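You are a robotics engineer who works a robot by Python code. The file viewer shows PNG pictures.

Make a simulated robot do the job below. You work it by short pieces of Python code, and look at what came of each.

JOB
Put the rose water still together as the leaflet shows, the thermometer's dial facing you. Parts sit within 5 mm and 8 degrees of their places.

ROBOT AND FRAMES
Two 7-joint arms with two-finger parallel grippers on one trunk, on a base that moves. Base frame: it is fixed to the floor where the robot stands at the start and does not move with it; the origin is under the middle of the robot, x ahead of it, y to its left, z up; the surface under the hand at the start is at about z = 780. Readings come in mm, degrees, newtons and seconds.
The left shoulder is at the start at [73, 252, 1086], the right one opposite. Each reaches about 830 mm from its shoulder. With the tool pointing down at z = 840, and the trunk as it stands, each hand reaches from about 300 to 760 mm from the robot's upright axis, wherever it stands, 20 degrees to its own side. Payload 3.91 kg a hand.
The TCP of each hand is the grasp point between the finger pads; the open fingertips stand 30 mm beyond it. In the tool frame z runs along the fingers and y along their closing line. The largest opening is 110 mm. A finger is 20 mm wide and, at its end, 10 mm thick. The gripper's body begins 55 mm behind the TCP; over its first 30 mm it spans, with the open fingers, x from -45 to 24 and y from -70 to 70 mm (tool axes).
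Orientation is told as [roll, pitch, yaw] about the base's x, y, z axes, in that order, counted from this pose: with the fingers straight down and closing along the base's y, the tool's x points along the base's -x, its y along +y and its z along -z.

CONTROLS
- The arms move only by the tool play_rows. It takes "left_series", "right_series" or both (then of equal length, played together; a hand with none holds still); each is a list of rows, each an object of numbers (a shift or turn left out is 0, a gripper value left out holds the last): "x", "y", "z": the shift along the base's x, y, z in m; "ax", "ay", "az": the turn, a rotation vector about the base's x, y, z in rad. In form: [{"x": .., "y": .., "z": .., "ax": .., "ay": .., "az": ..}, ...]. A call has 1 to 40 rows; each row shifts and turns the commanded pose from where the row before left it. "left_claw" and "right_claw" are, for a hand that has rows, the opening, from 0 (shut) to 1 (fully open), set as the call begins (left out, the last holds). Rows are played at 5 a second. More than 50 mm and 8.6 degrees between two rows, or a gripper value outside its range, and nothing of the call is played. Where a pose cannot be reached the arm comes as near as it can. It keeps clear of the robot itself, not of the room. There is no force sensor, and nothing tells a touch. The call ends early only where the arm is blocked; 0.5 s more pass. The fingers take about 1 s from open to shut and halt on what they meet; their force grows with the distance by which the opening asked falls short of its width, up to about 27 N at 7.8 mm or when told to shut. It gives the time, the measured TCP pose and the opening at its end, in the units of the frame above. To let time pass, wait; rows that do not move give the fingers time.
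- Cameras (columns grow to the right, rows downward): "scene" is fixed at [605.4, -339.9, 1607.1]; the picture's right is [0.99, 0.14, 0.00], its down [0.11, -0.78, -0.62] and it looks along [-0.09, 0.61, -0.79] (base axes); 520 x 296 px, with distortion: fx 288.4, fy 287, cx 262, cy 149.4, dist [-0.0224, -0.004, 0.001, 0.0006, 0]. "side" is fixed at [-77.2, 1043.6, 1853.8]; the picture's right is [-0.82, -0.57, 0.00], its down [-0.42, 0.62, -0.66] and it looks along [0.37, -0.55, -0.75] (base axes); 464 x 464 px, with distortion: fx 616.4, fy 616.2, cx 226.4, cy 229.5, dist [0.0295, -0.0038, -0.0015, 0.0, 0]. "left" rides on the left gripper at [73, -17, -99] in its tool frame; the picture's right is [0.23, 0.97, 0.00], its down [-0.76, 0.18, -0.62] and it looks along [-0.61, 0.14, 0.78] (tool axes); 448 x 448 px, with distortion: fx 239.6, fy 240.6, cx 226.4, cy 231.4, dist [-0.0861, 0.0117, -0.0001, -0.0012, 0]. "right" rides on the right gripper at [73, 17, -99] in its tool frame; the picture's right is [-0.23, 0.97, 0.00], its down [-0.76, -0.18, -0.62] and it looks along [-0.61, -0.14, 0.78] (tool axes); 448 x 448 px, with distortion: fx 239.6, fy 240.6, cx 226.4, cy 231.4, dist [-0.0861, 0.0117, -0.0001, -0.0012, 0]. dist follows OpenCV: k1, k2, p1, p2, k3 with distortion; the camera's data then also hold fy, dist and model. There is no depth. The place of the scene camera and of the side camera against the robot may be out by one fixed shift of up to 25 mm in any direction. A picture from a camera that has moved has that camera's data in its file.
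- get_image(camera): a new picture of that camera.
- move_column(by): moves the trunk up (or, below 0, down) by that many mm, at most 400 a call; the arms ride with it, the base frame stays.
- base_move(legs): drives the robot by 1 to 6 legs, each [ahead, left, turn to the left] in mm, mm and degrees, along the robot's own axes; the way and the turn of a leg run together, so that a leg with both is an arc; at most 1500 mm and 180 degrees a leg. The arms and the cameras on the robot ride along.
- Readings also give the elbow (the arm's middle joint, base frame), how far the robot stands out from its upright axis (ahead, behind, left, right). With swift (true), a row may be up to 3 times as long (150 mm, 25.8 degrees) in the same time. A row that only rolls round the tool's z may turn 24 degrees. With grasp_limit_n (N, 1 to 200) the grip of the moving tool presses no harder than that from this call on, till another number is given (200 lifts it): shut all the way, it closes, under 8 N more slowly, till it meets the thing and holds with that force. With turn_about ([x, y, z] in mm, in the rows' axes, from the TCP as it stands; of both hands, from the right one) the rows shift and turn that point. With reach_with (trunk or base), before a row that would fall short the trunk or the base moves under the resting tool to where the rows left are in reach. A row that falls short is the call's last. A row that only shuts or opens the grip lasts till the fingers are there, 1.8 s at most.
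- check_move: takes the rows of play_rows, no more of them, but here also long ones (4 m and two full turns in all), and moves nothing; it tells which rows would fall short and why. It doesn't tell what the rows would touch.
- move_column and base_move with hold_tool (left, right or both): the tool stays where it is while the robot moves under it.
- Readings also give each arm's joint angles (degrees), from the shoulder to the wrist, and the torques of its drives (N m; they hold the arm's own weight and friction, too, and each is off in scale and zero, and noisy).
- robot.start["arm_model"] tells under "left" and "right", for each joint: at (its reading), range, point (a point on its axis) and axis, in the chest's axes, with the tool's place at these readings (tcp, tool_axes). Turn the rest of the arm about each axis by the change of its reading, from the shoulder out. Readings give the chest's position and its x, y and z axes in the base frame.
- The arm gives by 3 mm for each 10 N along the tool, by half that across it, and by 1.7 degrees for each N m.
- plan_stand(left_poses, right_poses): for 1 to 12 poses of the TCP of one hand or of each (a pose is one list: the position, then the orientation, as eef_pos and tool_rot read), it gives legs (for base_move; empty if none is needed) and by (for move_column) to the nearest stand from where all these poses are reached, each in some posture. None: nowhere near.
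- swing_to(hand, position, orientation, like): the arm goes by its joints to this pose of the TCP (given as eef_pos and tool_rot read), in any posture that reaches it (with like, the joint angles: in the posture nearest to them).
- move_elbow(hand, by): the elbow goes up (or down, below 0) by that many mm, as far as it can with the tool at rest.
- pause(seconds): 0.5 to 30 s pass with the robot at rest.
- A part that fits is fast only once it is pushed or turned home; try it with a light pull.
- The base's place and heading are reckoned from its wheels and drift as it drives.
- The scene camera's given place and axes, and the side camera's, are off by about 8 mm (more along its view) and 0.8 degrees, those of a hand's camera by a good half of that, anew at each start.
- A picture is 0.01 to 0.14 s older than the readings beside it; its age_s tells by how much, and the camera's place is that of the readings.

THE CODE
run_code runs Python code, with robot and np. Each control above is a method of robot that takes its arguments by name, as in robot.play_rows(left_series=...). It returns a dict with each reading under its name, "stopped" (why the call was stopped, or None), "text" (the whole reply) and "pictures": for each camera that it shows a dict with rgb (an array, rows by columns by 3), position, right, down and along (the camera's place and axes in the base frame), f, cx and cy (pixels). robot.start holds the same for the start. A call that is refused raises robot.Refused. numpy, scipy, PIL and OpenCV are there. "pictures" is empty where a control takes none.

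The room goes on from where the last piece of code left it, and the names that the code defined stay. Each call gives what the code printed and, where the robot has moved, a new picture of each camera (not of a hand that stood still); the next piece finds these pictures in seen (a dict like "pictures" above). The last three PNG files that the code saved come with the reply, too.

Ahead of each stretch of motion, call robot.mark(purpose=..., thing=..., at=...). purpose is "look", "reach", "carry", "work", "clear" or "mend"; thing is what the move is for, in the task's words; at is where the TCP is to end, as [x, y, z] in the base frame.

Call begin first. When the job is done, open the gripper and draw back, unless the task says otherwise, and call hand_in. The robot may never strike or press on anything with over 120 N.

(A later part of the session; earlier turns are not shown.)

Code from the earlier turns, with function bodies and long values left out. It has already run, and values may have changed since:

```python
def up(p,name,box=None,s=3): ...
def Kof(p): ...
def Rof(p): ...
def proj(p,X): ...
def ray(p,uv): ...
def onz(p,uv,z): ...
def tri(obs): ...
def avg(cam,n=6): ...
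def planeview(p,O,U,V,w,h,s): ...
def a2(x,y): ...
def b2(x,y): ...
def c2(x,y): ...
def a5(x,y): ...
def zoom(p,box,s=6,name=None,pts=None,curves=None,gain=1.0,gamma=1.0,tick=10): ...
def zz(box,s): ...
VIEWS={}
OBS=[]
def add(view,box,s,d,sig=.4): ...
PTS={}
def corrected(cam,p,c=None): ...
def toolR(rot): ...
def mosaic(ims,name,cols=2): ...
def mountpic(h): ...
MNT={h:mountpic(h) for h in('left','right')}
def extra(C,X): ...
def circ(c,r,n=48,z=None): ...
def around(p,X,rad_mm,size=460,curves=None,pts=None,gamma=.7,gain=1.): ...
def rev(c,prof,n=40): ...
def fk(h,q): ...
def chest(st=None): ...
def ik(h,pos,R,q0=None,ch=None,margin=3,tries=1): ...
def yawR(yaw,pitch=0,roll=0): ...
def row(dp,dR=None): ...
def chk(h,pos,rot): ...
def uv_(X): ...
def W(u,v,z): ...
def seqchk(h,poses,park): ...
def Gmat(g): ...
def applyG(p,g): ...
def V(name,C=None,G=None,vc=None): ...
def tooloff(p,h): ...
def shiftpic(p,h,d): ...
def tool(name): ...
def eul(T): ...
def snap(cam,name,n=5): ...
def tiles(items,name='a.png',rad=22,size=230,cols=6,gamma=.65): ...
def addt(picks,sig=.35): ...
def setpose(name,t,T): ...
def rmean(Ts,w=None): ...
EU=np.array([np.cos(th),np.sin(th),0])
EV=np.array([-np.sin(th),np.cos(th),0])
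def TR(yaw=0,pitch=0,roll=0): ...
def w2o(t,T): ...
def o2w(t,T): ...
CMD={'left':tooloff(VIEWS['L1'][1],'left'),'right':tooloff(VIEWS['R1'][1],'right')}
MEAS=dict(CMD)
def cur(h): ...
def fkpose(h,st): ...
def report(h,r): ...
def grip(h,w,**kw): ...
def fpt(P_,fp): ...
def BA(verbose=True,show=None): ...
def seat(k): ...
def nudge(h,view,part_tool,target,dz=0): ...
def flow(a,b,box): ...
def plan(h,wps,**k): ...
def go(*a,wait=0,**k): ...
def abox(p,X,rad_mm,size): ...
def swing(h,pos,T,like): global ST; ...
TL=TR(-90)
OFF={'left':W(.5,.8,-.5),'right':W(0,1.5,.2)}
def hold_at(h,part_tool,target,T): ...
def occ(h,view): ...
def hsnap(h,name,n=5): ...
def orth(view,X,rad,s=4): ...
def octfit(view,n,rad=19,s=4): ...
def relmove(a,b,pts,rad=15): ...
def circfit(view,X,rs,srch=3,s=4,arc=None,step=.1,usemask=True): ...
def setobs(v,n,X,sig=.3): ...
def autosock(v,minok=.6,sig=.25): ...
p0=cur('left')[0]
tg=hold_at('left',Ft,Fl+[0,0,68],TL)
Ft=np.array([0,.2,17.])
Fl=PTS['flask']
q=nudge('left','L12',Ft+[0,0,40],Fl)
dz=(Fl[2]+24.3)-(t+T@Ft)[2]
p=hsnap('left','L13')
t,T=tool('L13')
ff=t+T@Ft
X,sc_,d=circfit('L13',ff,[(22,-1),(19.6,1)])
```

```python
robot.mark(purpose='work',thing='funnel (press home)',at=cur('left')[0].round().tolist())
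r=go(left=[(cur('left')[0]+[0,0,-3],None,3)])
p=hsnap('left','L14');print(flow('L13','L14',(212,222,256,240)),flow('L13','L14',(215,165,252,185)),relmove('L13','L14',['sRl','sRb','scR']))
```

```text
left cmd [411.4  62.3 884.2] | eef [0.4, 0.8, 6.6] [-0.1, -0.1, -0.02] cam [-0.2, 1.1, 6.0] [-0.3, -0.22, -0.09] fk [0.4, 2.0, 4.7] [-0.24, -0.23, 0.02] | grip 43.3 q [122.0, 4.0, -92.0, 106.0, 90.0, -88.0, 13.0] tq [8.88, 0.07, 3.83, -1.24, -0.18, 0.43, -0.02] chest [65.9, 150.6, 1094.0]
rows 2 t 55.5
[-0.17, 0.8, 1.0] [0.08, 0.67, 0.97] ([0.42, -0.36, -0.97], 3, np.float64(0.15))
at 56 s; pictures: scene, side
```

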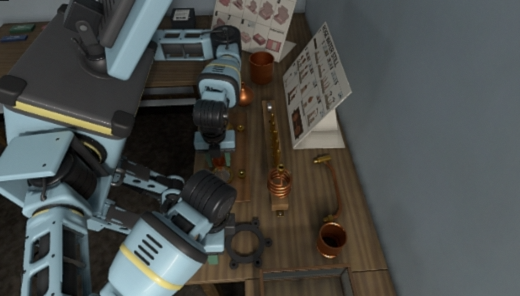

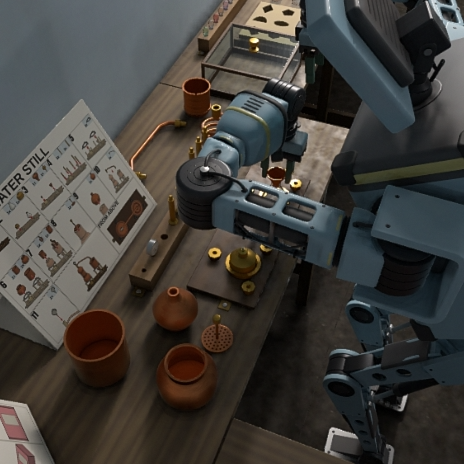

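```python
ZK=PTS['kFL'][2]
for i in range(6):
    PTS['f%d'%(i+1)]=W(591.7,235.3-37.7*i,ZK+3)
ims=[]
def legc(i,top): 
    f=PTS['f%d'%i];return [circ(f,10),circ(np.r_[f[:2],top-10],6.5,24),circ(np.r_[f[:2],top],2.7,12)]
for v,i,top in(('L10',1,899),('L2',1,899),('L2',2,899),('L12',4,935),('L12',5,935),('L12',6,935),('sd0',1,899),('sd0',3,899),('sd1',4,935),('sd1',6,935),('R1',4,935),('R1',6,935)):
    f=PTS['f%d'%i];ims.append(around(V(v),np.r_[f[:2],(top+ZK)/2],60 if i>3 else 48,345,curves=legc(i,top)))
mosaic(ims,'a.png',4)
for n,o in[(o[1],o) for o in OBS if o[0]=='sd0' and o[1] in('l1','l2','l3','l4','l5','l6')]:
    d=ray(V('sd0'),o[2])[0];c=V('sd0')['position'];print(n,uv_(c+d*(591.7-c@EU)/(d@EU)))
```

```text
l1 [591.7 235.3 899.1]
l2 [591.7 198.3 899.2]
l3 [591.7 159.3 896.7]
l4 [591.7 121.1 939.3]
l5 [591.7  83.5 939.6]
l6 [591.7  44.6 939.1]
at 56 s; pictures: a.png
```

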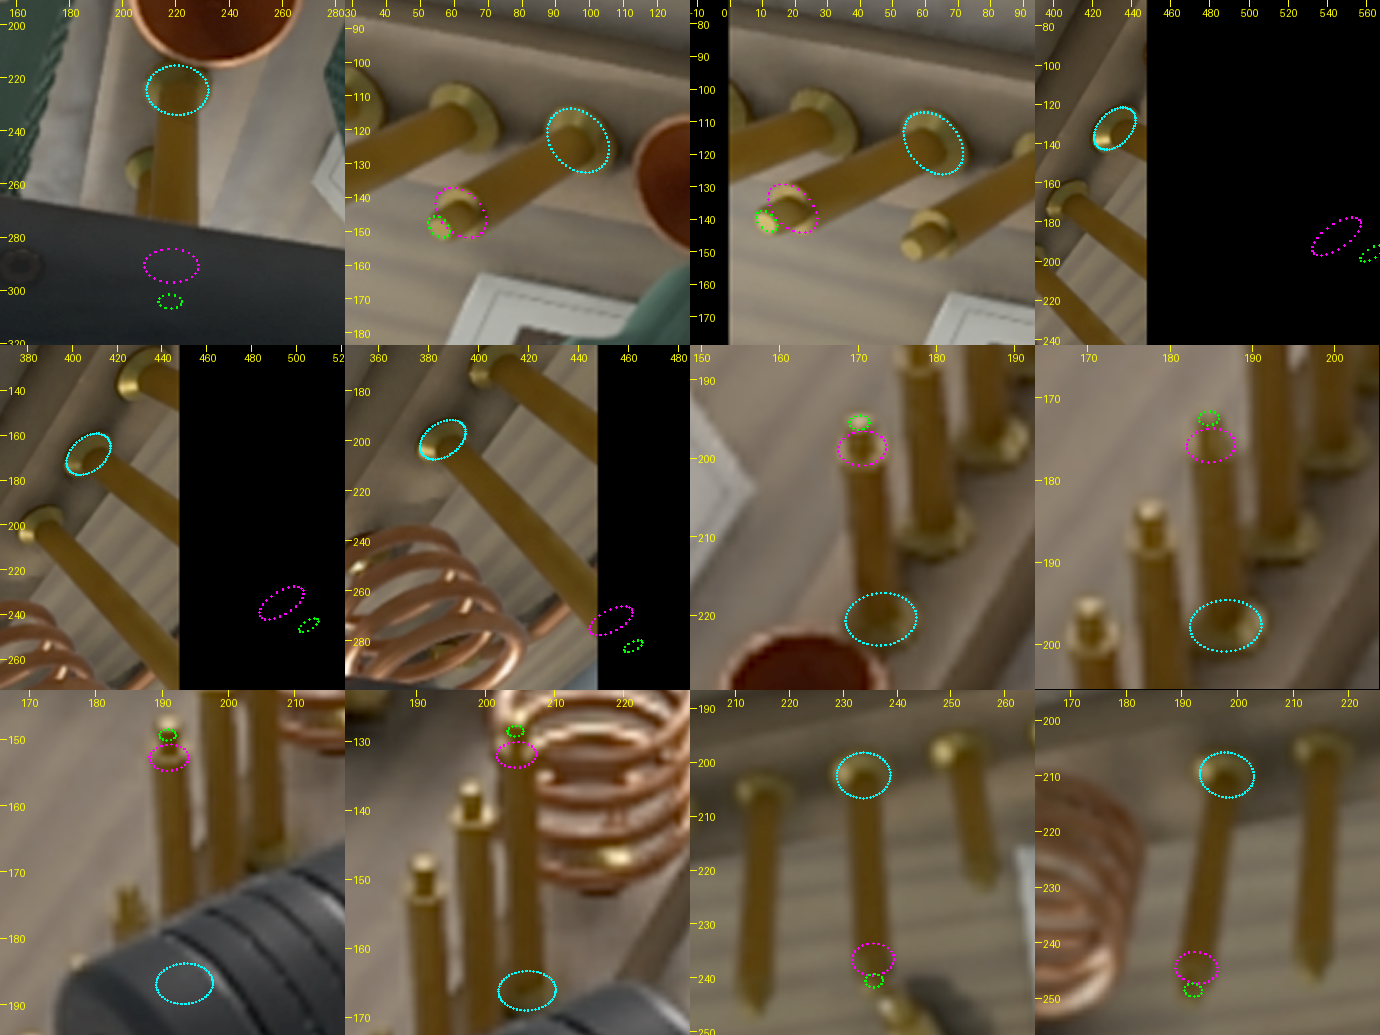

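```python
OFF['left']=W(-.2,2.,-.2)
for i in range(6): PTS['f%d'%(i+1)]=W(591.7,235.3-38*i,ZK+3)
r=go(left=[(cur('left')[0]+[0,0,5.5],None,6)])
PTS['funnel']=np.r_[PTS['flask'][:2],874.2]
def reachleg(i,z,up,first=None,lc=56):
    f=PTS['f%d'%i];tg=np.r_[f[:2],z]-OFF['left'];p0=cur('left')[0]
    robot.mark(purpose='reach',thing=('short' if i<4 else 'long')+' leg',at=tg.round().tolist())
    r=go(left=[(np.r_[p0[:2],first or up],None,30,25),(np.r_[tg[:2],up],TL,45,18),(tg,None,18)],lc=lc,wait=2)
    n='Lr%d'%i;p=hsnap('left',n);autosock(n);t,T=tool(n)
    X,sc_,d=circfit(n,f,[(10.3,0)],arc=[(-10,190)]);print(sc_,d,'flange in tool',T.T@(X-t))
    mosaic([around(p,f+[0,0,25],45,690,curves=[circ(X,10.3),circ(np.r_[X[:2],(899 if i<4 else 939)-11],6),circ(np.r_[X[:2],(899 if i<4 else 939)],2.7)])],'b.png',1)
    return X
X=reachleg(1,892,955)
```

```text
left cmd [411.4  62.3 889.7] | eef [0.5, 0.8, 1.1] [-0.1, -0.0, -0.02] cam [-0.1, 1.1, 0.5] [-0.23, -0.13, -0.1] fk [0.5, 1.9, -0.6] [-0.21, -0.12, 0.02] | grip 43.1 q [122.0, 4.0, -92.0, 106.0, 90.0, -88.0, 13.0] tq [12.06, 0.44, 7.66, -1.49, 0.04, -0.08, -0.05] chest [66.4, 150.5, 1093.8]
rows 2 t 56.2
left cmd [591.9 233.3 892.2] | eef [0.6, 0.8, -1.3] [0.0, 0.0, -0.04] cam [-1.5, 0.6, -2.2] [-0.25, -0.09, -0.04] fk [-0.6, 1.9, -3.3] [-0.14, 0.0, 0.0] | grip 55.8 q [120.0, 26.0, -89.0, 90.0, 89.0, -90.0, -26.0] tq [14.92, 1.06, 7.9, -0.73, -0.07, 0.16, -0.02] chest [66.5, 150.5, 1094.4]
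rows 16 t 60.0
Lr1 [('sLb', [0.6, -0.3]), ('sRl', [0.4, 0.0])]
1.04 [0.8, 1.5] flange in tool [ 2.9  1.  71.1]
at 60 s; pictures: scene, left, side, b.png
```

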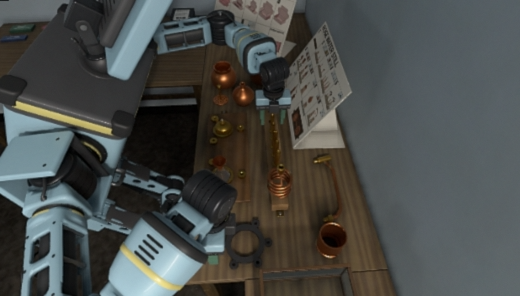

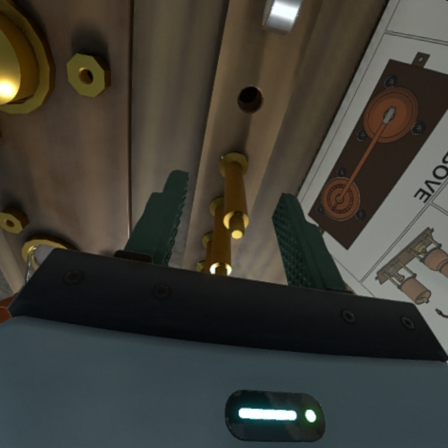

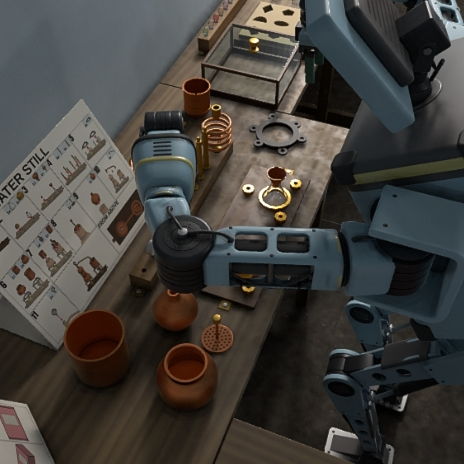

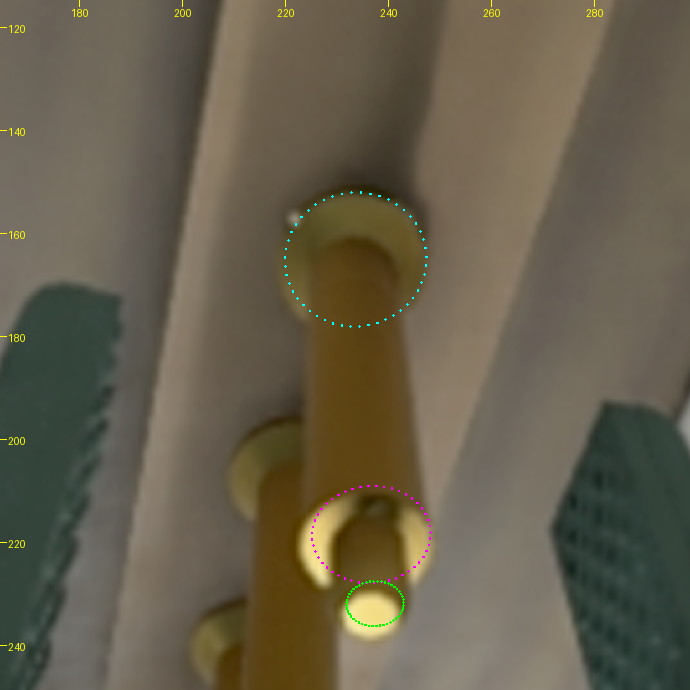

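```python
r=grip('left',0,grasp_limit_n=200)
p=hsnap('left','Lg1');autosock('Lg1')
def toolview(h,view):
    q=dict(corrected(h,MNT[h]));q['rgb']=VIEWS[view][1]['rgb'];return q
def tcirc(c,r,n=36): return circ(np.array(c,float),r,n)
tv=toolview('left','Lg1')
mosaic([around(tv,[2,0,25],32,900,curves=[tcirc([2,0,71],10.8),tcirc([2,0,71],6.5),tcirc([2,0,2.5],6.5),tcirc([2,0,-8.5],3)])],'b.png',1)
```

```text
left cmd [591.9 233.3 892.2] | eef [0.7, 0.9, -1.3] [0.0, 0.0, -0.04] cam [-1.4, 0.7, -2.2] [-0.26, -0.1, -0.04] fk [-0.4, 0.9, -1.0] [-0.14, 0.01, 0.0] | grip 11.9 q [120.0, 26.0, -89.0, 90.0, 89.0, -90.0, -26.0] tq [15.23, 0.72, 8.09, -0.96, -0.03, 0.01, -0.02] chest [66.9, 149.6, 1096.7]
rows 1 t 61.0
Lg1 [('sLb', [0.5, -0.2]), ('sRl', [0.4, 0.1])]
at 61 s; pictures: scene, left, side, b.png
```

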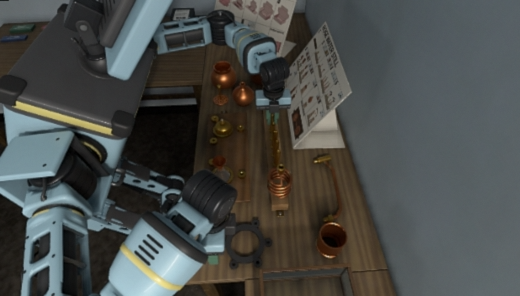

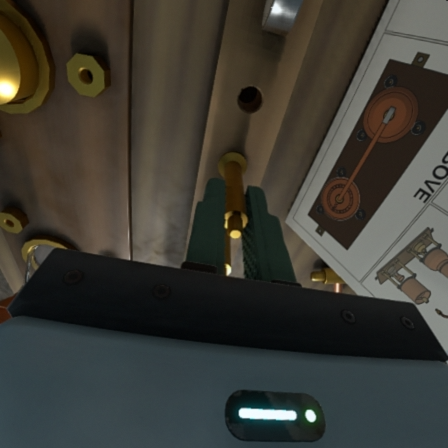

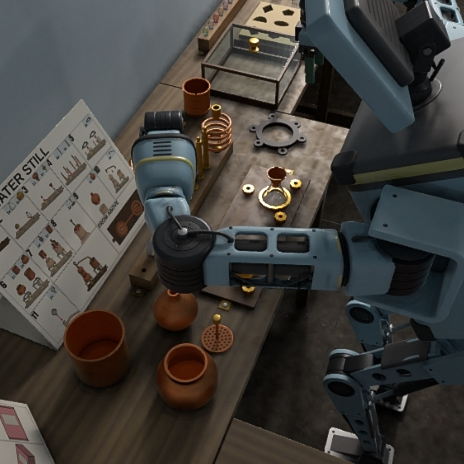

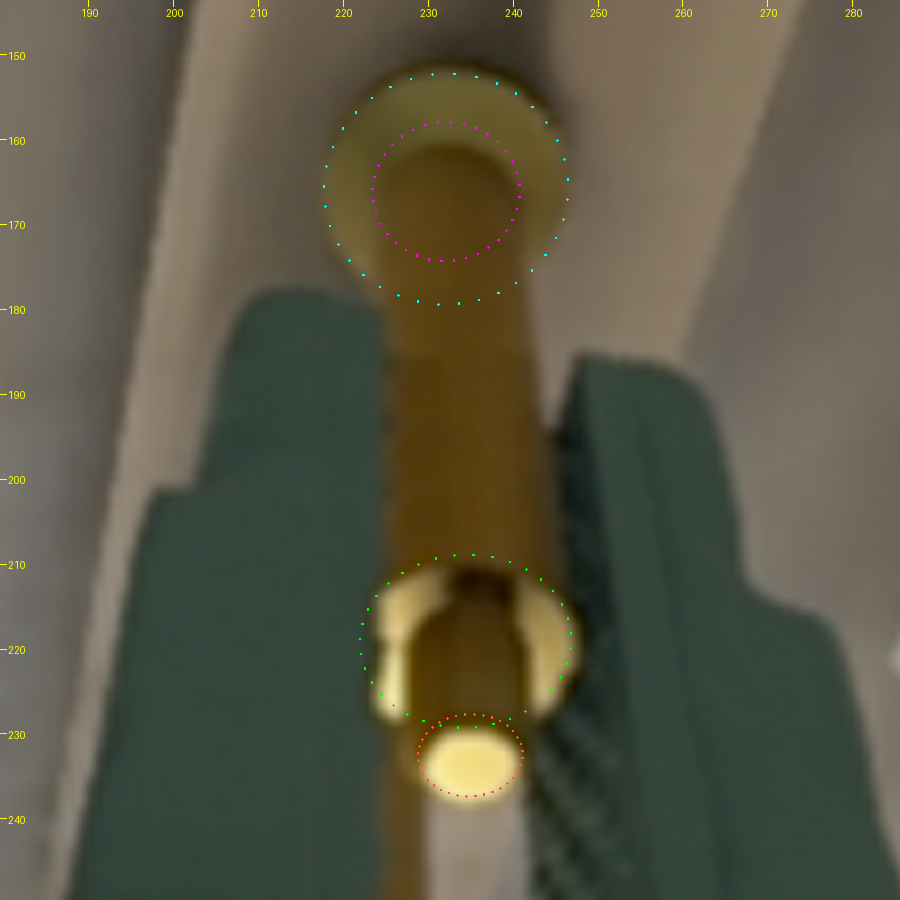

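```python
def inhand(view,guess,rs,arc=None,srch=2.5):
    """level circle held in the hand, at the tool depth of guess"""
    t,T=tool(view);X,sc_,d=circfit(view,t+T@np.array(guess,float),rs,arc=arc,srch=srch);return T.T@(X-t),sc_
def carryleg(i,sock,gview,up,via=None,hover=35):
    t,T=tool(gview);g=T.T@(PTS['f%d'%i]-t);Lt,sc_=inhand(gview,g,[(10.8,0)],arc=[(-20,200)]);print('flange in tool',Lt,sc_)
    S=PTS[sock];p0=cur('left')[0];tg=hold_at('left',Lt,S+[0,0,3+hover],TL)
    robot.mark(purpose='carry',thing=('short' if i<4 else 'long')+' leg',at=(tg-[0,0,hover]).round().tolist())
    r=go(left=[(np.r_[p0[:2],up],None,22,25)]+([(np.r_[via[:2],up],None,45,50)] if via is not None else [])+[(np.r_[tg[:2],up],None,45,15),(tg,None,15)])
    n='Lh%d'%i;p=hsnap('left',n);autosock(n,minok=.6);t,T=tool(n)
    L2_,sc_=inhand(n,Lt,[(10.8,0)],arc=[(-20,200)]);print('now',L2_,sc_)
    X,ok,d=octfit(n,sock);print('socket',uv_(X),ok,d,'flange',uv_(t+T@Lt))
    mosaic([around(p,S+[0,0,15],32,690,curves=[circ(t+T@Lt,10.8),circ(X,4.6),circ(X,14.5)])],'b.png',1)
    return Lt
Lt=carryleg(1,'sLl','Lg1',958)
```

```text
flange in tool [ 2.3 -0.  71.1] 0.98
left cmd [379.4 324.6 910.1] | eef [-2.2, 1.0, -0.2] [0.0, 0.0, -0.04] cam [-1.0, 0.9, -0.8] [-0.19, -0.03, -0.08] fk [-0.4, 0.4, 0.0] [-0.11, -0.04, -0.06] | grip 11.9 q [121.0, 54.0, -87.0, 142.0, 93.0, -92.0, -2.0] tq [9.39, 0.48, 6.11, -1.49, -0.12, 0.03, -0.02] chest [67.3, 149.2, 1095.0]
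rows 14 t 64.3
Lh1 [('sLl', [-1.3, 0.6]), ('sLb', [-1.4, 0.7])]
now [ 3.1 -0.  71.1] 1.18
socket [377.9 329.5 800.8] 1.0 [-1.3  0.6] flange [377.8 327.8 838.5]
at 64 s; pictures: scene, left, side, b.png
```

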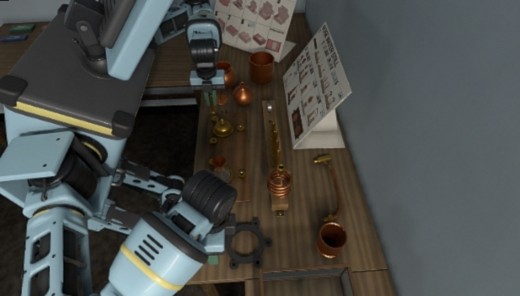

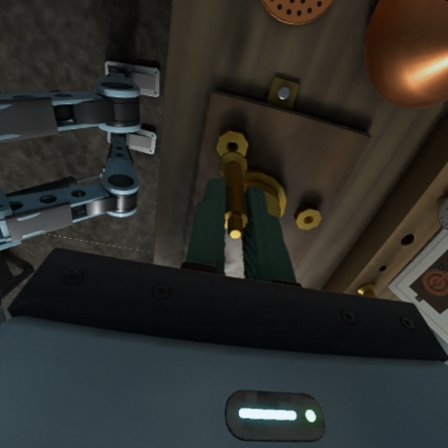

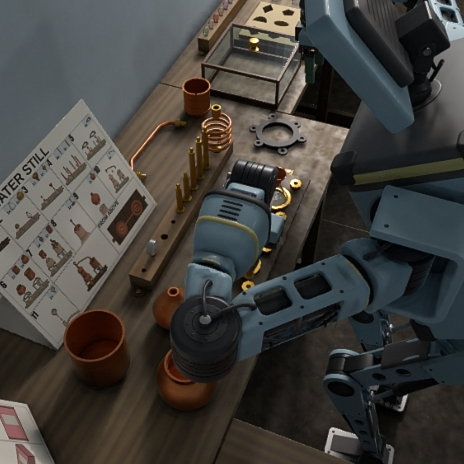

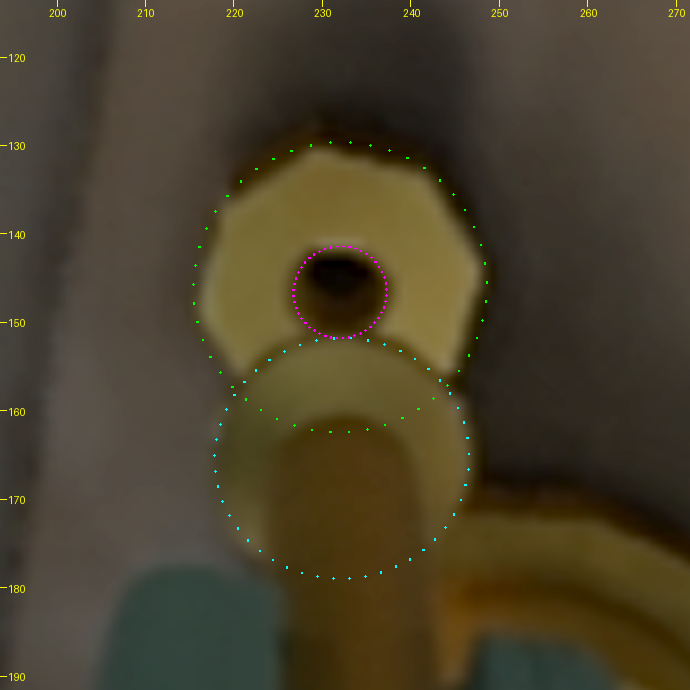

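```python
t,T=tool('Lh1');S=octfit('Lh1','sLl')[0]-.3*EV
q=nudge('left','Lh1',Lt,S);h0=(t+T@Lt)[2]-3-S[2];print(h0)
r=go(left=[(q+[0,0,-(h0-17)],None,10)])
p=hsnap('left','Li1');autosock('Li1',.4);t,T=tool('Li1')
X,ok,d=octfit('Li1','sLl');print('socket',uv_(X),ok,d,'flange',uv_(t+T@Lt))
snap('scene','sc7',10)
fl=t+T@Lt
mosaic([around(p,S+[0,0,10],28,690,curves=[circ(fl,10.8),circ(X,4.6),circ(X,14.5)]),around(V('sc7'),S+[0,0,20],45,690,pts=[fl,fl-[0,0,15],S])],'b.png')
```

```text
correction [0.1 1.5 0. ]
34.69095516577738
left cmd [379.5 326.  892.4] | eef [-0.9, 0.7, 1.2] [-0.1, 0.1, -0.04] cam [-0.2, 0.3, -0.3] [-0.18, -0.09, -0.18] fk [0.4, -0.0, 0.3] [-0.17, -0.06, 0.03] | grip 11.9 q [119.0, 54.0, -88.0, 142.0, 89.0, -91.0, -2.0] tq [9.54, 0.33, 6.64, -0.86, -0.04, 0.04, 0.0] chest [67.4, 149.3, 1095.0]
rows 3 t 65.2
Li1 [('sLl', [-0.6, 0.4]), ('sLb', [-0.3, -0.1])]
socket [378.6 329.3 800.8] 1.0 [-0.6  0.4] flange [379.  328.7 821.8]
at 65 s; pictures: scene, left, side, b.png
```

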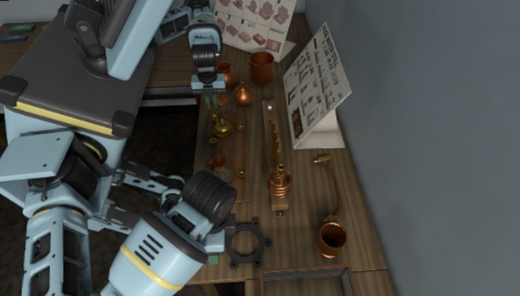

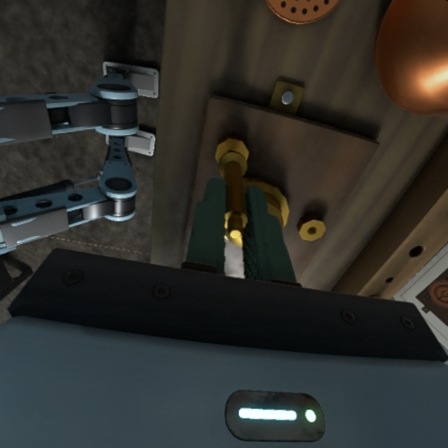

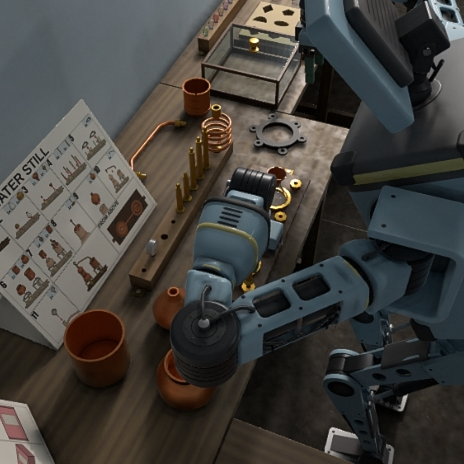

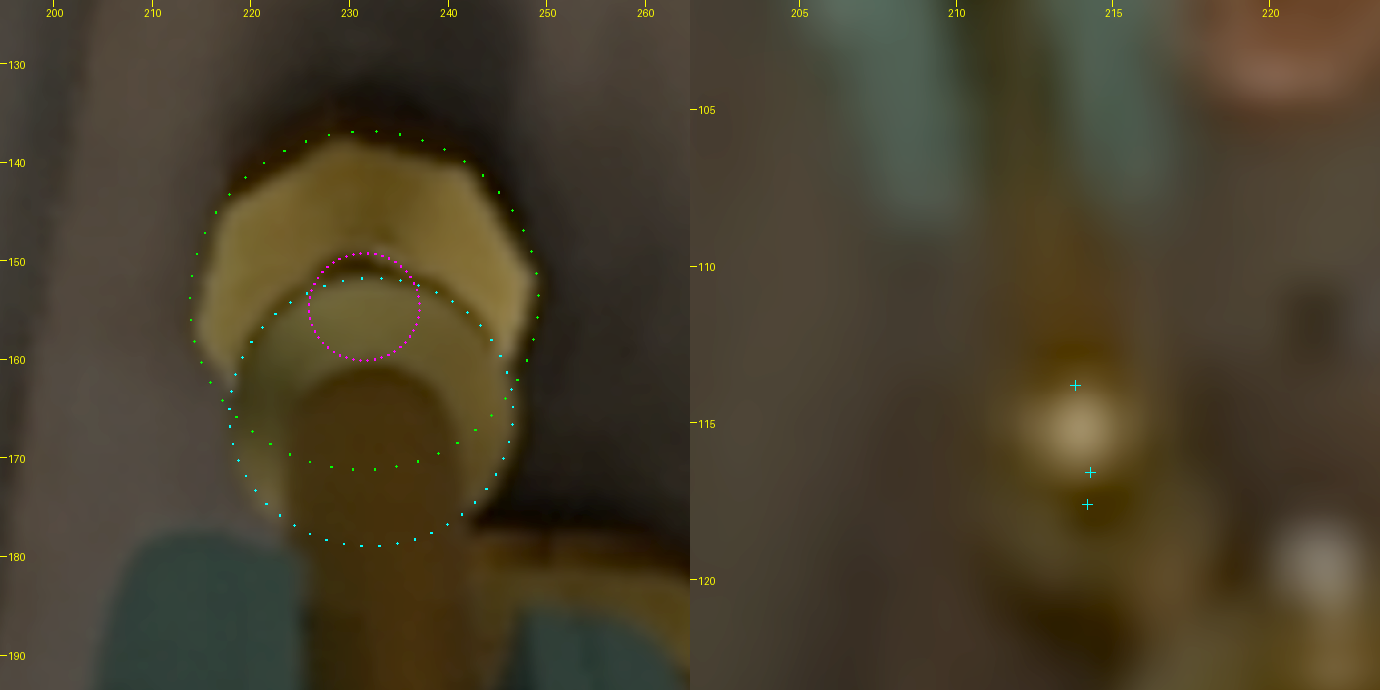

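```python
def insertleg(i,sock,Lt,view,bias=(0,0),press=7,lat=True):
    t,T=tool(view);S=octfit(view,sock)[0]-.3*EV;q=nudge('left',view,Lt,S)+bias[0]*EU+bias[1]*EV;h0=(t+T@Lt)[2]-3-S[2];print('height',round(h0,1))
    w=[(q+[0,0,-(h0-17)],None,12,3)] if h0>22 else [(q+[0,0,-2],None,6,2)]
    r=go(left=w+[(q+[0,0,-h0-press],None,7)])
    n='Lp%d'%i;p=hsnap('left',n);t,T=tool(n)
    X,ok,d=octfit(n,sock);fl=t+T@Lt;print('socket',uv_(X),d,'flange',uv_(fl),'gap',round(fl[2]-3-S[2],1),'slip',flow(view,n,(222,208,250,240)))
    mosaic([around(p,S+[0,0,25],36,690,curves=[circ(fl,10.8),circ(PTS[sock],14.5)])],'b.png',1)
insertleg(1,'sLl',Lt,'Li1')
```

```text
correction [-0.4  0.3  0. ]
height 17.9
left cmd [379.1 326.3 867.5] | eef [0.6, 1.1, 6.9] [0.0, 0.0, -0.04] cam [-1.2, 1.9, 6.4] [-0.16, -0.04, -0.09] fk [-0.0, 0.4, 6.9] [-0.03, -0.01, 0.07] | grip 11.9 q [117.0, 54.0, -91.0, 141.0, 86.0, -89.0, -3.0] tq [5.54, 0.08, 2.74, -2.25, -0.79, 0.64, 0.04] chest [66.0, 148.5, 1094.4]
rows 5 t 66.5
socket [378.8 329.7 800.8] [-0.4  0.8] flange [378.8 330.1 803. ] gap -0.8 slip [-0.06, -0.27, 0.94]
at 67 s; pictures: scene, left, side, b.png
```

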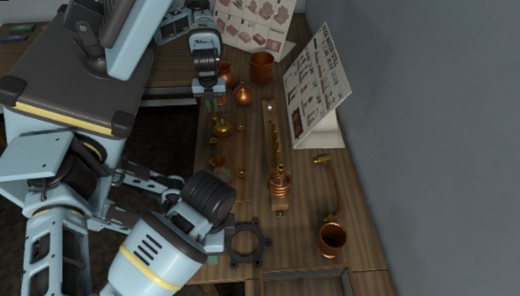

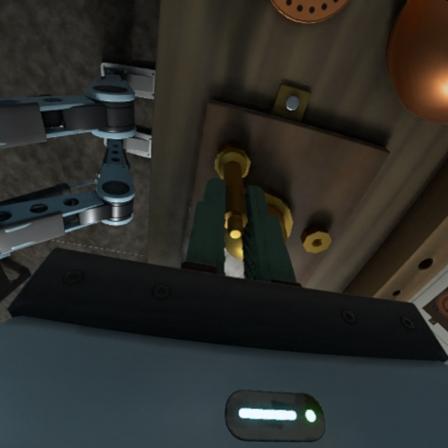

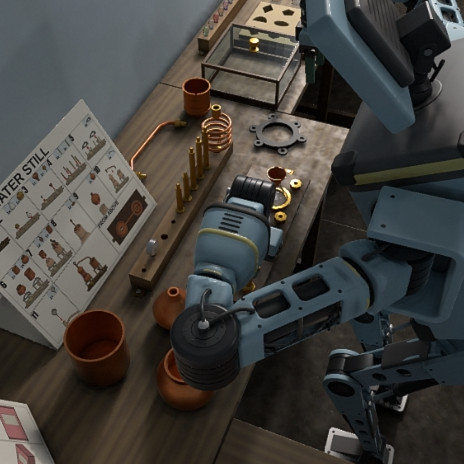

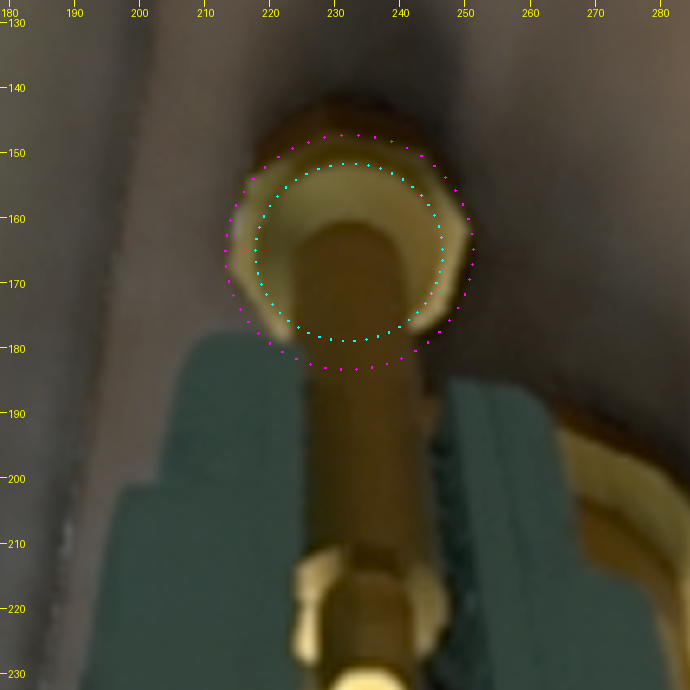

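```python
robot.mark(purpose='work',thing='short leg (light pull check)',at=(cur('left')[0]+[0,0,7]).round().tolist())
r=go(left=[(cur('left')[0]+[0,0,9],None,8)])
p=hsnap('left','Lq1');print(relmove('Lp1','Lq1',['sLb','scL','bBL','bFL']),flow('Lp1','Lq1',(222,208,250,240)),flow('Lp1','Lq1',(212,140,252,165)))
```

```text
left cmd [379.1 326.3 876.5] | eef [0.7, 1.2, -2.1] [-0.0, 0.1, -0.04] cam [-1.1, 1.8, -2.6] [-0.2, 0.03, -0.1] fk [0.1, 1.7, 0.0] [-0.09, 0.01, -0.04] | grip 11.9 q [117.0, 54.0, -91.0, 142.0, 86.0, -89.0, -2.0] tq [10.62, 1.81, 8.32, -0.75, -0.37, 0.04, -0.04] chest [66.7, 150.5, 1096.1]
rows 2 t 67.1
([-0.07, -0.01, -0.11], 4, np.float64(0.08)) [-0.03, -0.01, 1.0] [0.07, 0.0, 1.0]
at 67 s; pictures: scene, side
```

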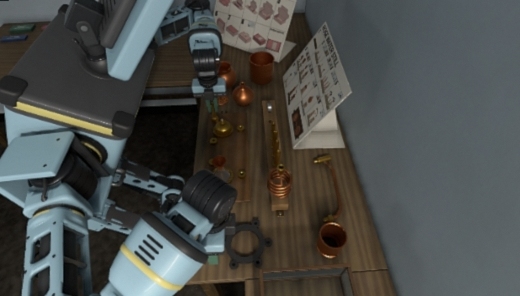

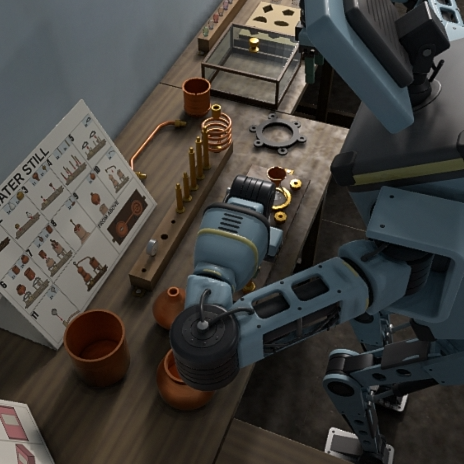

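```python
OFF['left']=W(-.4,1.2,-.6)
X=reachleg(2,892,950,lc=44)
t,T=tool('Lr2');off=(T.T@(X-t))
if abs(off[1])<1.6 and abs(off[0])<5:
    r=grip('left',0);p=hsnap('left','Lg2');autosock('Lg2');print(r['left_grip_width'])
    if 10<r['left_grip_width']<14: Lt=carryleg(2,'sLr','Lg2',958)
```

```text
left cmd [592.1 196.1 892.6] | eef [-0.7, 1.1, -0.3] [-0.0, 0.1, -0.04] cam [-0.5, -0.1, -1.5] [-0.15, -0.05, -0.08] fk [0.3, -0.8, -0.3] [-0.03, -0.01, -0.09] | grip 44.2 q [119.0, 20.0, -89.0, 86.0, 89.0, -90.0, -24.0] tq [15.47, 1.34, 8.16, -0.46, -0.09, 0.16, 0.06] chest [67.2, 148.1, 1099.0]
rows 16 t 71.1
Lr2 [('sLb', [0.2, 0.0]), ('sRb', [0.2, 0.4])]
0.99 [0.3, 1.6] flange in tool [ 2.3  0.5 72.3]
left cmd [592.1 196.1 892.6] | eef [-0.7, 1.1, -0.3] [-0.0, 0.1, -0.04] cam [-0.5, 0.0, -1.5] [-0.16, -0.03, -0.07] fk [0.3, -0.8, -0.3] [-0.03, -0.01, -0.09] | grip 12.4 q [119.0, 20.0, -89.0, 86.0, 89.0, -90.0, -24.0] tq [15.57, 0.49, 7.66, -0.72, 0.02, 0.01, -0.02] chest [67.2, 148.1, 1099.0]
rows 1 t 71.9
Lg2 [('sLb', [0.2, 0.0]), ('sRb', [0.2, 0.5])]
12.4
flange in tool [ 1.7  0.2 72.3] 0.97
left cmd [379.3 212.  911.8] | eef [-1.7, -1.0, -0.2] [-0.0, 0.1, -0.04] cam [-0.4, 0.4, -0.2] [-0.29, -0.01, -0.05] fk [0.1, 0.0, -1.1] [-0.07, -0.01, 0.03] | grip 12.4 q [124.0, 30.0, -88.0, 133.0, 94.0, -91.0, 14.0] tq [11.31, 1.24, 7.08, -1.39, -0.04, 0.07, 0.02] chest [67.7, 149.6, 1089.2]
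rows 13 t 74.9
Lh2 [('sLb', [-1.2, 0.0]), ('sLr', [-1.4, -0.1])]
now [ 2.6 -0.3 72.3] 0.88
socket [377.7 214.8 800.9] 1.0 [-1.4 -0.1] flange [378.4 213.3 839.3]
at 75 s; pictures: scene, left, side, b.png
```

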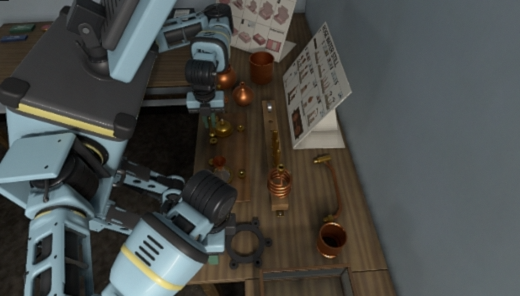

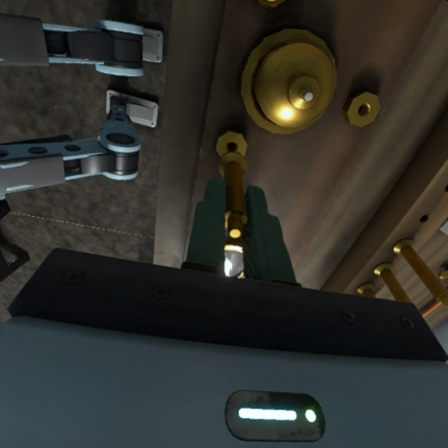

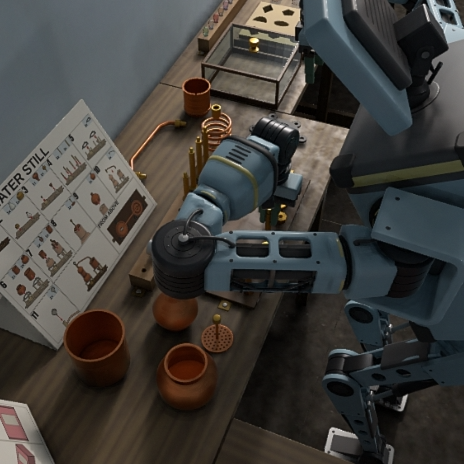

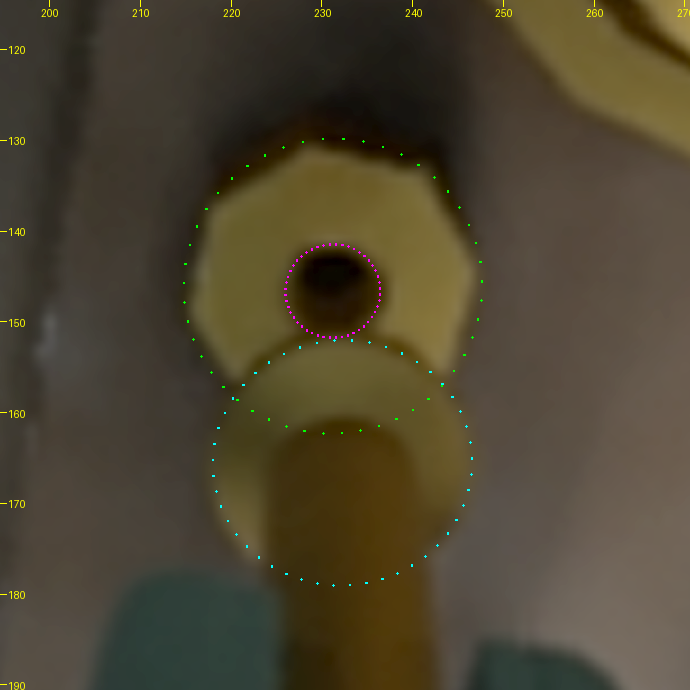

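```python
def pullcheck(i,pts,up=9):
    robot.mark(purpose='work',thing=('short' if i<4 else 'long')+' leg (light pull check)',at=(cur('left')[0]+[0,0,7]).round().tolist())
    r=go(left=[(cur('left')[0]+[0,0,up],None,8)])
    a,b='Lp%d'%i,'Lq%d'%i;hsnap('left',b);print('PULL',relmove(a,b,pts),flow(a,b,(222,208,250,240)),flow(a,b,(212,140,252,165)))
def zerr(h='left'): return MEAS[h][0][2]-CMD[h][0][2]
Lt[1]=0
insertleg(2,'sLr',Lt,'Lh2')
print(zerr())
if 4.5<zerr()<8: pullcheck(2,['sLb','wick','sLl','sLr'],up=zerr()+2.5)
```

```text
correction [-0.4  1.2  0. ]
height 35.4
left cmd [378.9 213.3 869.4] | eef [1.0, 1.4, 6.3] [-0.1, -0.0, -0.04] cam [1.1, -0.5, 6.5] [-0.25, -0.07, -0.19] fk [0.5, 1.3, 7.1] [-0.22, -0.11, 0.02] | grip 12.4 q [119.0, 30.0, -92.0, 133.0, 86.0, -88.0, 13.0] tq [8.07, 0.74, 2.45, -0.98, -0.31, -0.15, 0.06] chest [65.7, 150.2, 1096.1]
rows 6 t 76.3
socket [379.8 214.9 800.9] [0.7 0. ] flange [380.  215.2 803.5] gap -0.4 slip [-0.06, 0.18, 0.97]
6.407679334229442
left cmd [378.9 213.3 878.3] | eef [1.2, 1.5, -2.6] [-0.1, 0.1, -0.04] cam [1.2, -0.5, -2.4] [-0.24, 0.02, -0.18] fk [1.1, 1.2, -2.7] [-0.21, 0.01, 0.03] | grip 12.4 q [119.0, 30.0, -92.0, 133.0, 87.0, -89.0, 13.0] tq [12.91, 1.68, 9.03, 0.22, 0.02, -0.32, -0.05] chest [67.4, 150.9, 1095.2]
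rows 2 t 77.0
PULL ([-0.03, -0.0, -0.01], 3, np.float64(0.08)) [-0.01, 0.0, 1.0] [0.09, 0.02, 1.0]
at 77 s; pictures: scene, left, side, b.png
```

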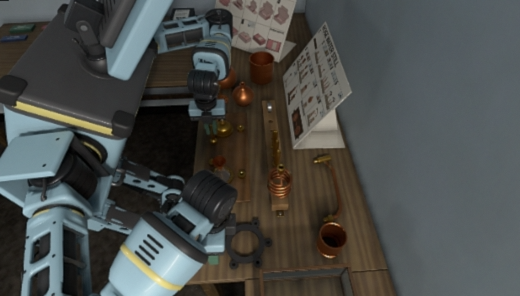

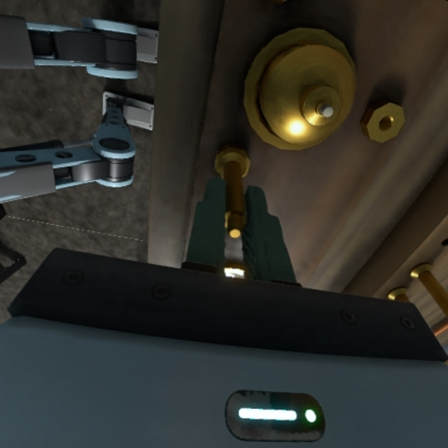

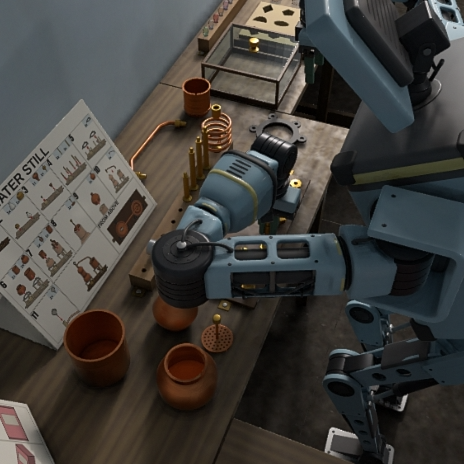

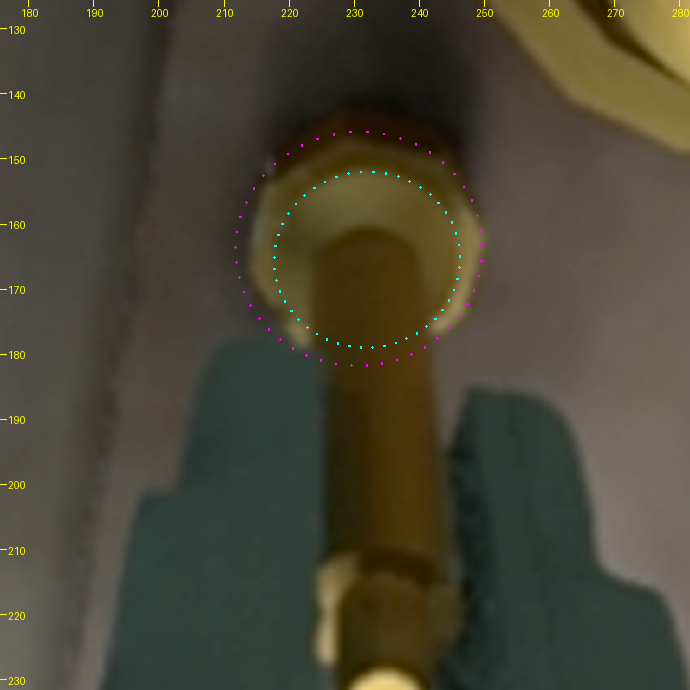

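```python
OFF['left']=W(-.5,.3,-.6)
for i in range(2,6): PTS['f%d'%(i+1)]=W(591.9,236.2-38*i,ZK+3)
def fetch(i,z,up,sock,cup,via=None,first=None):
    X=reachleg(i,z,up,lc=44,first=first)
    t,T=tool('Lr%d'%i);off=(T.T@(X-t))
    if abs(off[1])<1.8 and abs(off[0])<5:
        r=grip('left',0);p=hsnap('left','Lg%d'%i);autosock('Lg%d'%i)
        if 10<r['left_grip_width']<14: return carryleg(i,sock,'Lg%d'%i,cup,via)
Lt=fetch(3,896,950,'sLb',950)
```

```text
left cmd [592.4 159.9 896.6] | eef [0.1, 0.8, 0.3] [-0.1, 0.1, -0.04] cam [-1.0, 1.1, -1.1] [-0.2, -0.08, -0.03] fk [0.7, 1.9, 0.2] [-0.12, 0.02, -0.0] | grip 44.1 q [121.0, 14.0, -90.0, 81.0, 90.0, -90.0, -23.0] tq [16.03, 0.57, 7.77, -0.52, 0.03, -0.02, 0.03] chest [67.0, 150.3, 1098.0]
rows 15 t 80.9
Lr3 [('sRb', [-0.1, 0.1]), ('sRr', [-0.1, -0.9])]
1.01 [-0.1, 0.6] flange in tool [ 0.2 -0.2 76.8]
left cmd [592.4 159.9 896.6] | eef [0.1, 0.8, 0.2] [-0.1, 0.1, -0.04] cam [-1.0, 1.0, -1.2] [-0.22, -0.1, -0.05] fk [0.8, 1.6, 0.2] [-0.21, -0.02, -0.1] | grip 12.1 q [121.0, 14.0, -90.0, 81.0, 90.0, -90.0, -23.0] tq [15.5, 1.05, 7.8, -1.32, -0.07, 0.03, 0.0] chest [67.0, 150.3, 1098.0]
rows 1 t 81.7
Lg3 [('sRb', [-0.1, 0.1]), ('sRr', [-0.2, -0.8])]
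flange in tool [-0.3  0.2 76.7] 0.93
left cmd [478.1 272.  916.2] | eef [1.5, -1.2, 1.6] [-0.1, 0.1, -0.04] cam [0.7, -1.1, -0.3] [-0.3, -0.12, -0.06] fk [1.2, -1.7, 1.4] [-0.29, -0.04, 0.02] | grip 12.0 q [122.0, 40.0, -88.0, 118.0, 92.0, -92.0, -11.0] tq [13.22, 0.27, 8.02, -1.63, 0.03, -0.08, 0.01] chest [66.5, 148.8, 1096.1]
rows 11 t 85.0
Lh3 [('sLl', [-0.6, 0.0]), ('sLb', [0.0, 0.1]), ('sLr', [-0.2, -0.3]), ('sRl', [-0.1, -0.1])]
now [ 0.4  0.  76.7] 1.04
socket [477.8 272.1 800.8] 1.0 [0.  0.1] flange [479.4 270.3 840.1]
at 85 s; pictures: scene, left, side, b.png
```

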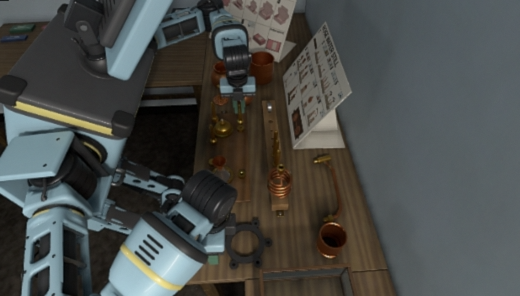

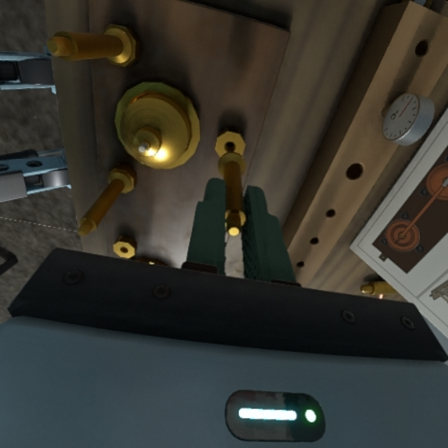

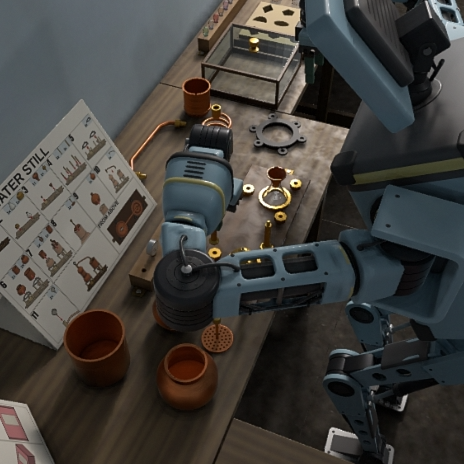

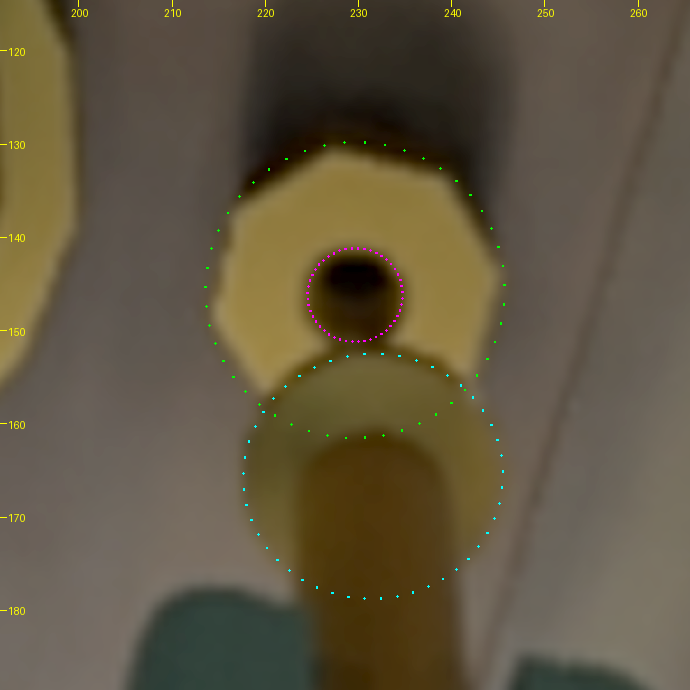

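```python
def approachleg(i,sock,Lt,k=.7):
    v='Lh%d'%i;t,T=tool(v);S=octfit(v,sock)[0]-.3*EV;q=nudge('left',v,Lt,S);c=cur('left')[0];q=c+(q-c)*k;h0=(t+T@Lt)[2]-3-S[2]
    r=go(left=[(q+[0,0,-(h0-17)],None,10)]);n='Li%d'%i;hsnap('left',n);t,T=tool(n)
    X,ok,d=octfit(n,sock);print('socket',uv_(X),ok,d,'flange',uv_(t+T@Lt));return n
Lt[1]=0
n=approachleg(3,'sLb',Lt)
insertleg(3,'sLb',Lt,n)
print(zerr())
if 4.5<zerr()<8: pullcheck(3,['sLl','wick','sLr','bBL'],up=zerr()+2.5)
```

```text
correction [-1.4  1.5  0. ]
left cmd [477.1 273.1 896.9] | eef [0.1, 0.1, -0.8] [-0.1, 0.1, -0.04] cam [-0.7, 0.6, -1.5] [-0.2, -0.01, -0.17] fk [0.4, -1.3, -0.4] [-0.14, 0.07, -0.1] | grip 12.0 q [120.0, 40.0, -89.0, 119.0, 90.0, -91.0, -11.0] tq [12.38, 0.33, 7.96, -1.13, 0.0, 0.06, -0.05] chest [66.5, 148.8, 1096.1]
rows 3 t 86.0
socket [476.6 273.4 800.8] 1.0 [-1.2  1.4] flange [476.7 272.9 819. ]
correction [-0.1  0.2  0. ]
height 15.2
left cmd [477.  273.3 874.7] | eef [0.6, -0.8, 4.4] [-0.1, -0.0, -0.04] cam [0.9, 0.1, 5.7] [-0.26, -0.11, -0.02] fk [0.4, -1.1, 5.1] [-0.26, -0.05, 0.0] | grip 12.0 q [118.0, 40.0, -90.0, 119.0, 88.0, -89.0, -11.0] tq [9.49, -0.27, 5.09, -0.29, 0.34, 0.56, -0.05] chest [65.6, 149.3, 1095.5]
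rows 4 t 87.1
socket [477.8 272.2 800.8] [0.  0.2] flange [477.8 272.5 803. ] gap -0.8 slip [0.06, 0.07, 0.99]
5.040587432666712
left cmd [477.  273.3 882.2] | eef [0.6, -0.8, -3.1] [-0.1, -0.0, -0.04] cam [0.9, 0.2, -1.9] [-0.29, -0.1, -0.03] fk [2.2, 0.5, -3.1] [-0.17, -0.06, -0.11] | grip 12.0 q [118.0, 40.0, -90.0, 119.0, 88.0, -90.0, -10.0] tq [13.27, 1.18, 8.74, 0.77, 0.69, -0.35, 0.08] chest [68.4, 151.2, 1094.7]
rows 2 t 87.6
PULL ([-0.02, -0.02, -0.03], 4, np.float64(0.04)) [-0.01, -0.01, 1.0] [0.01, -0.03, 1.0]
at 88 s; pictures: scene, left, side, b.png
```

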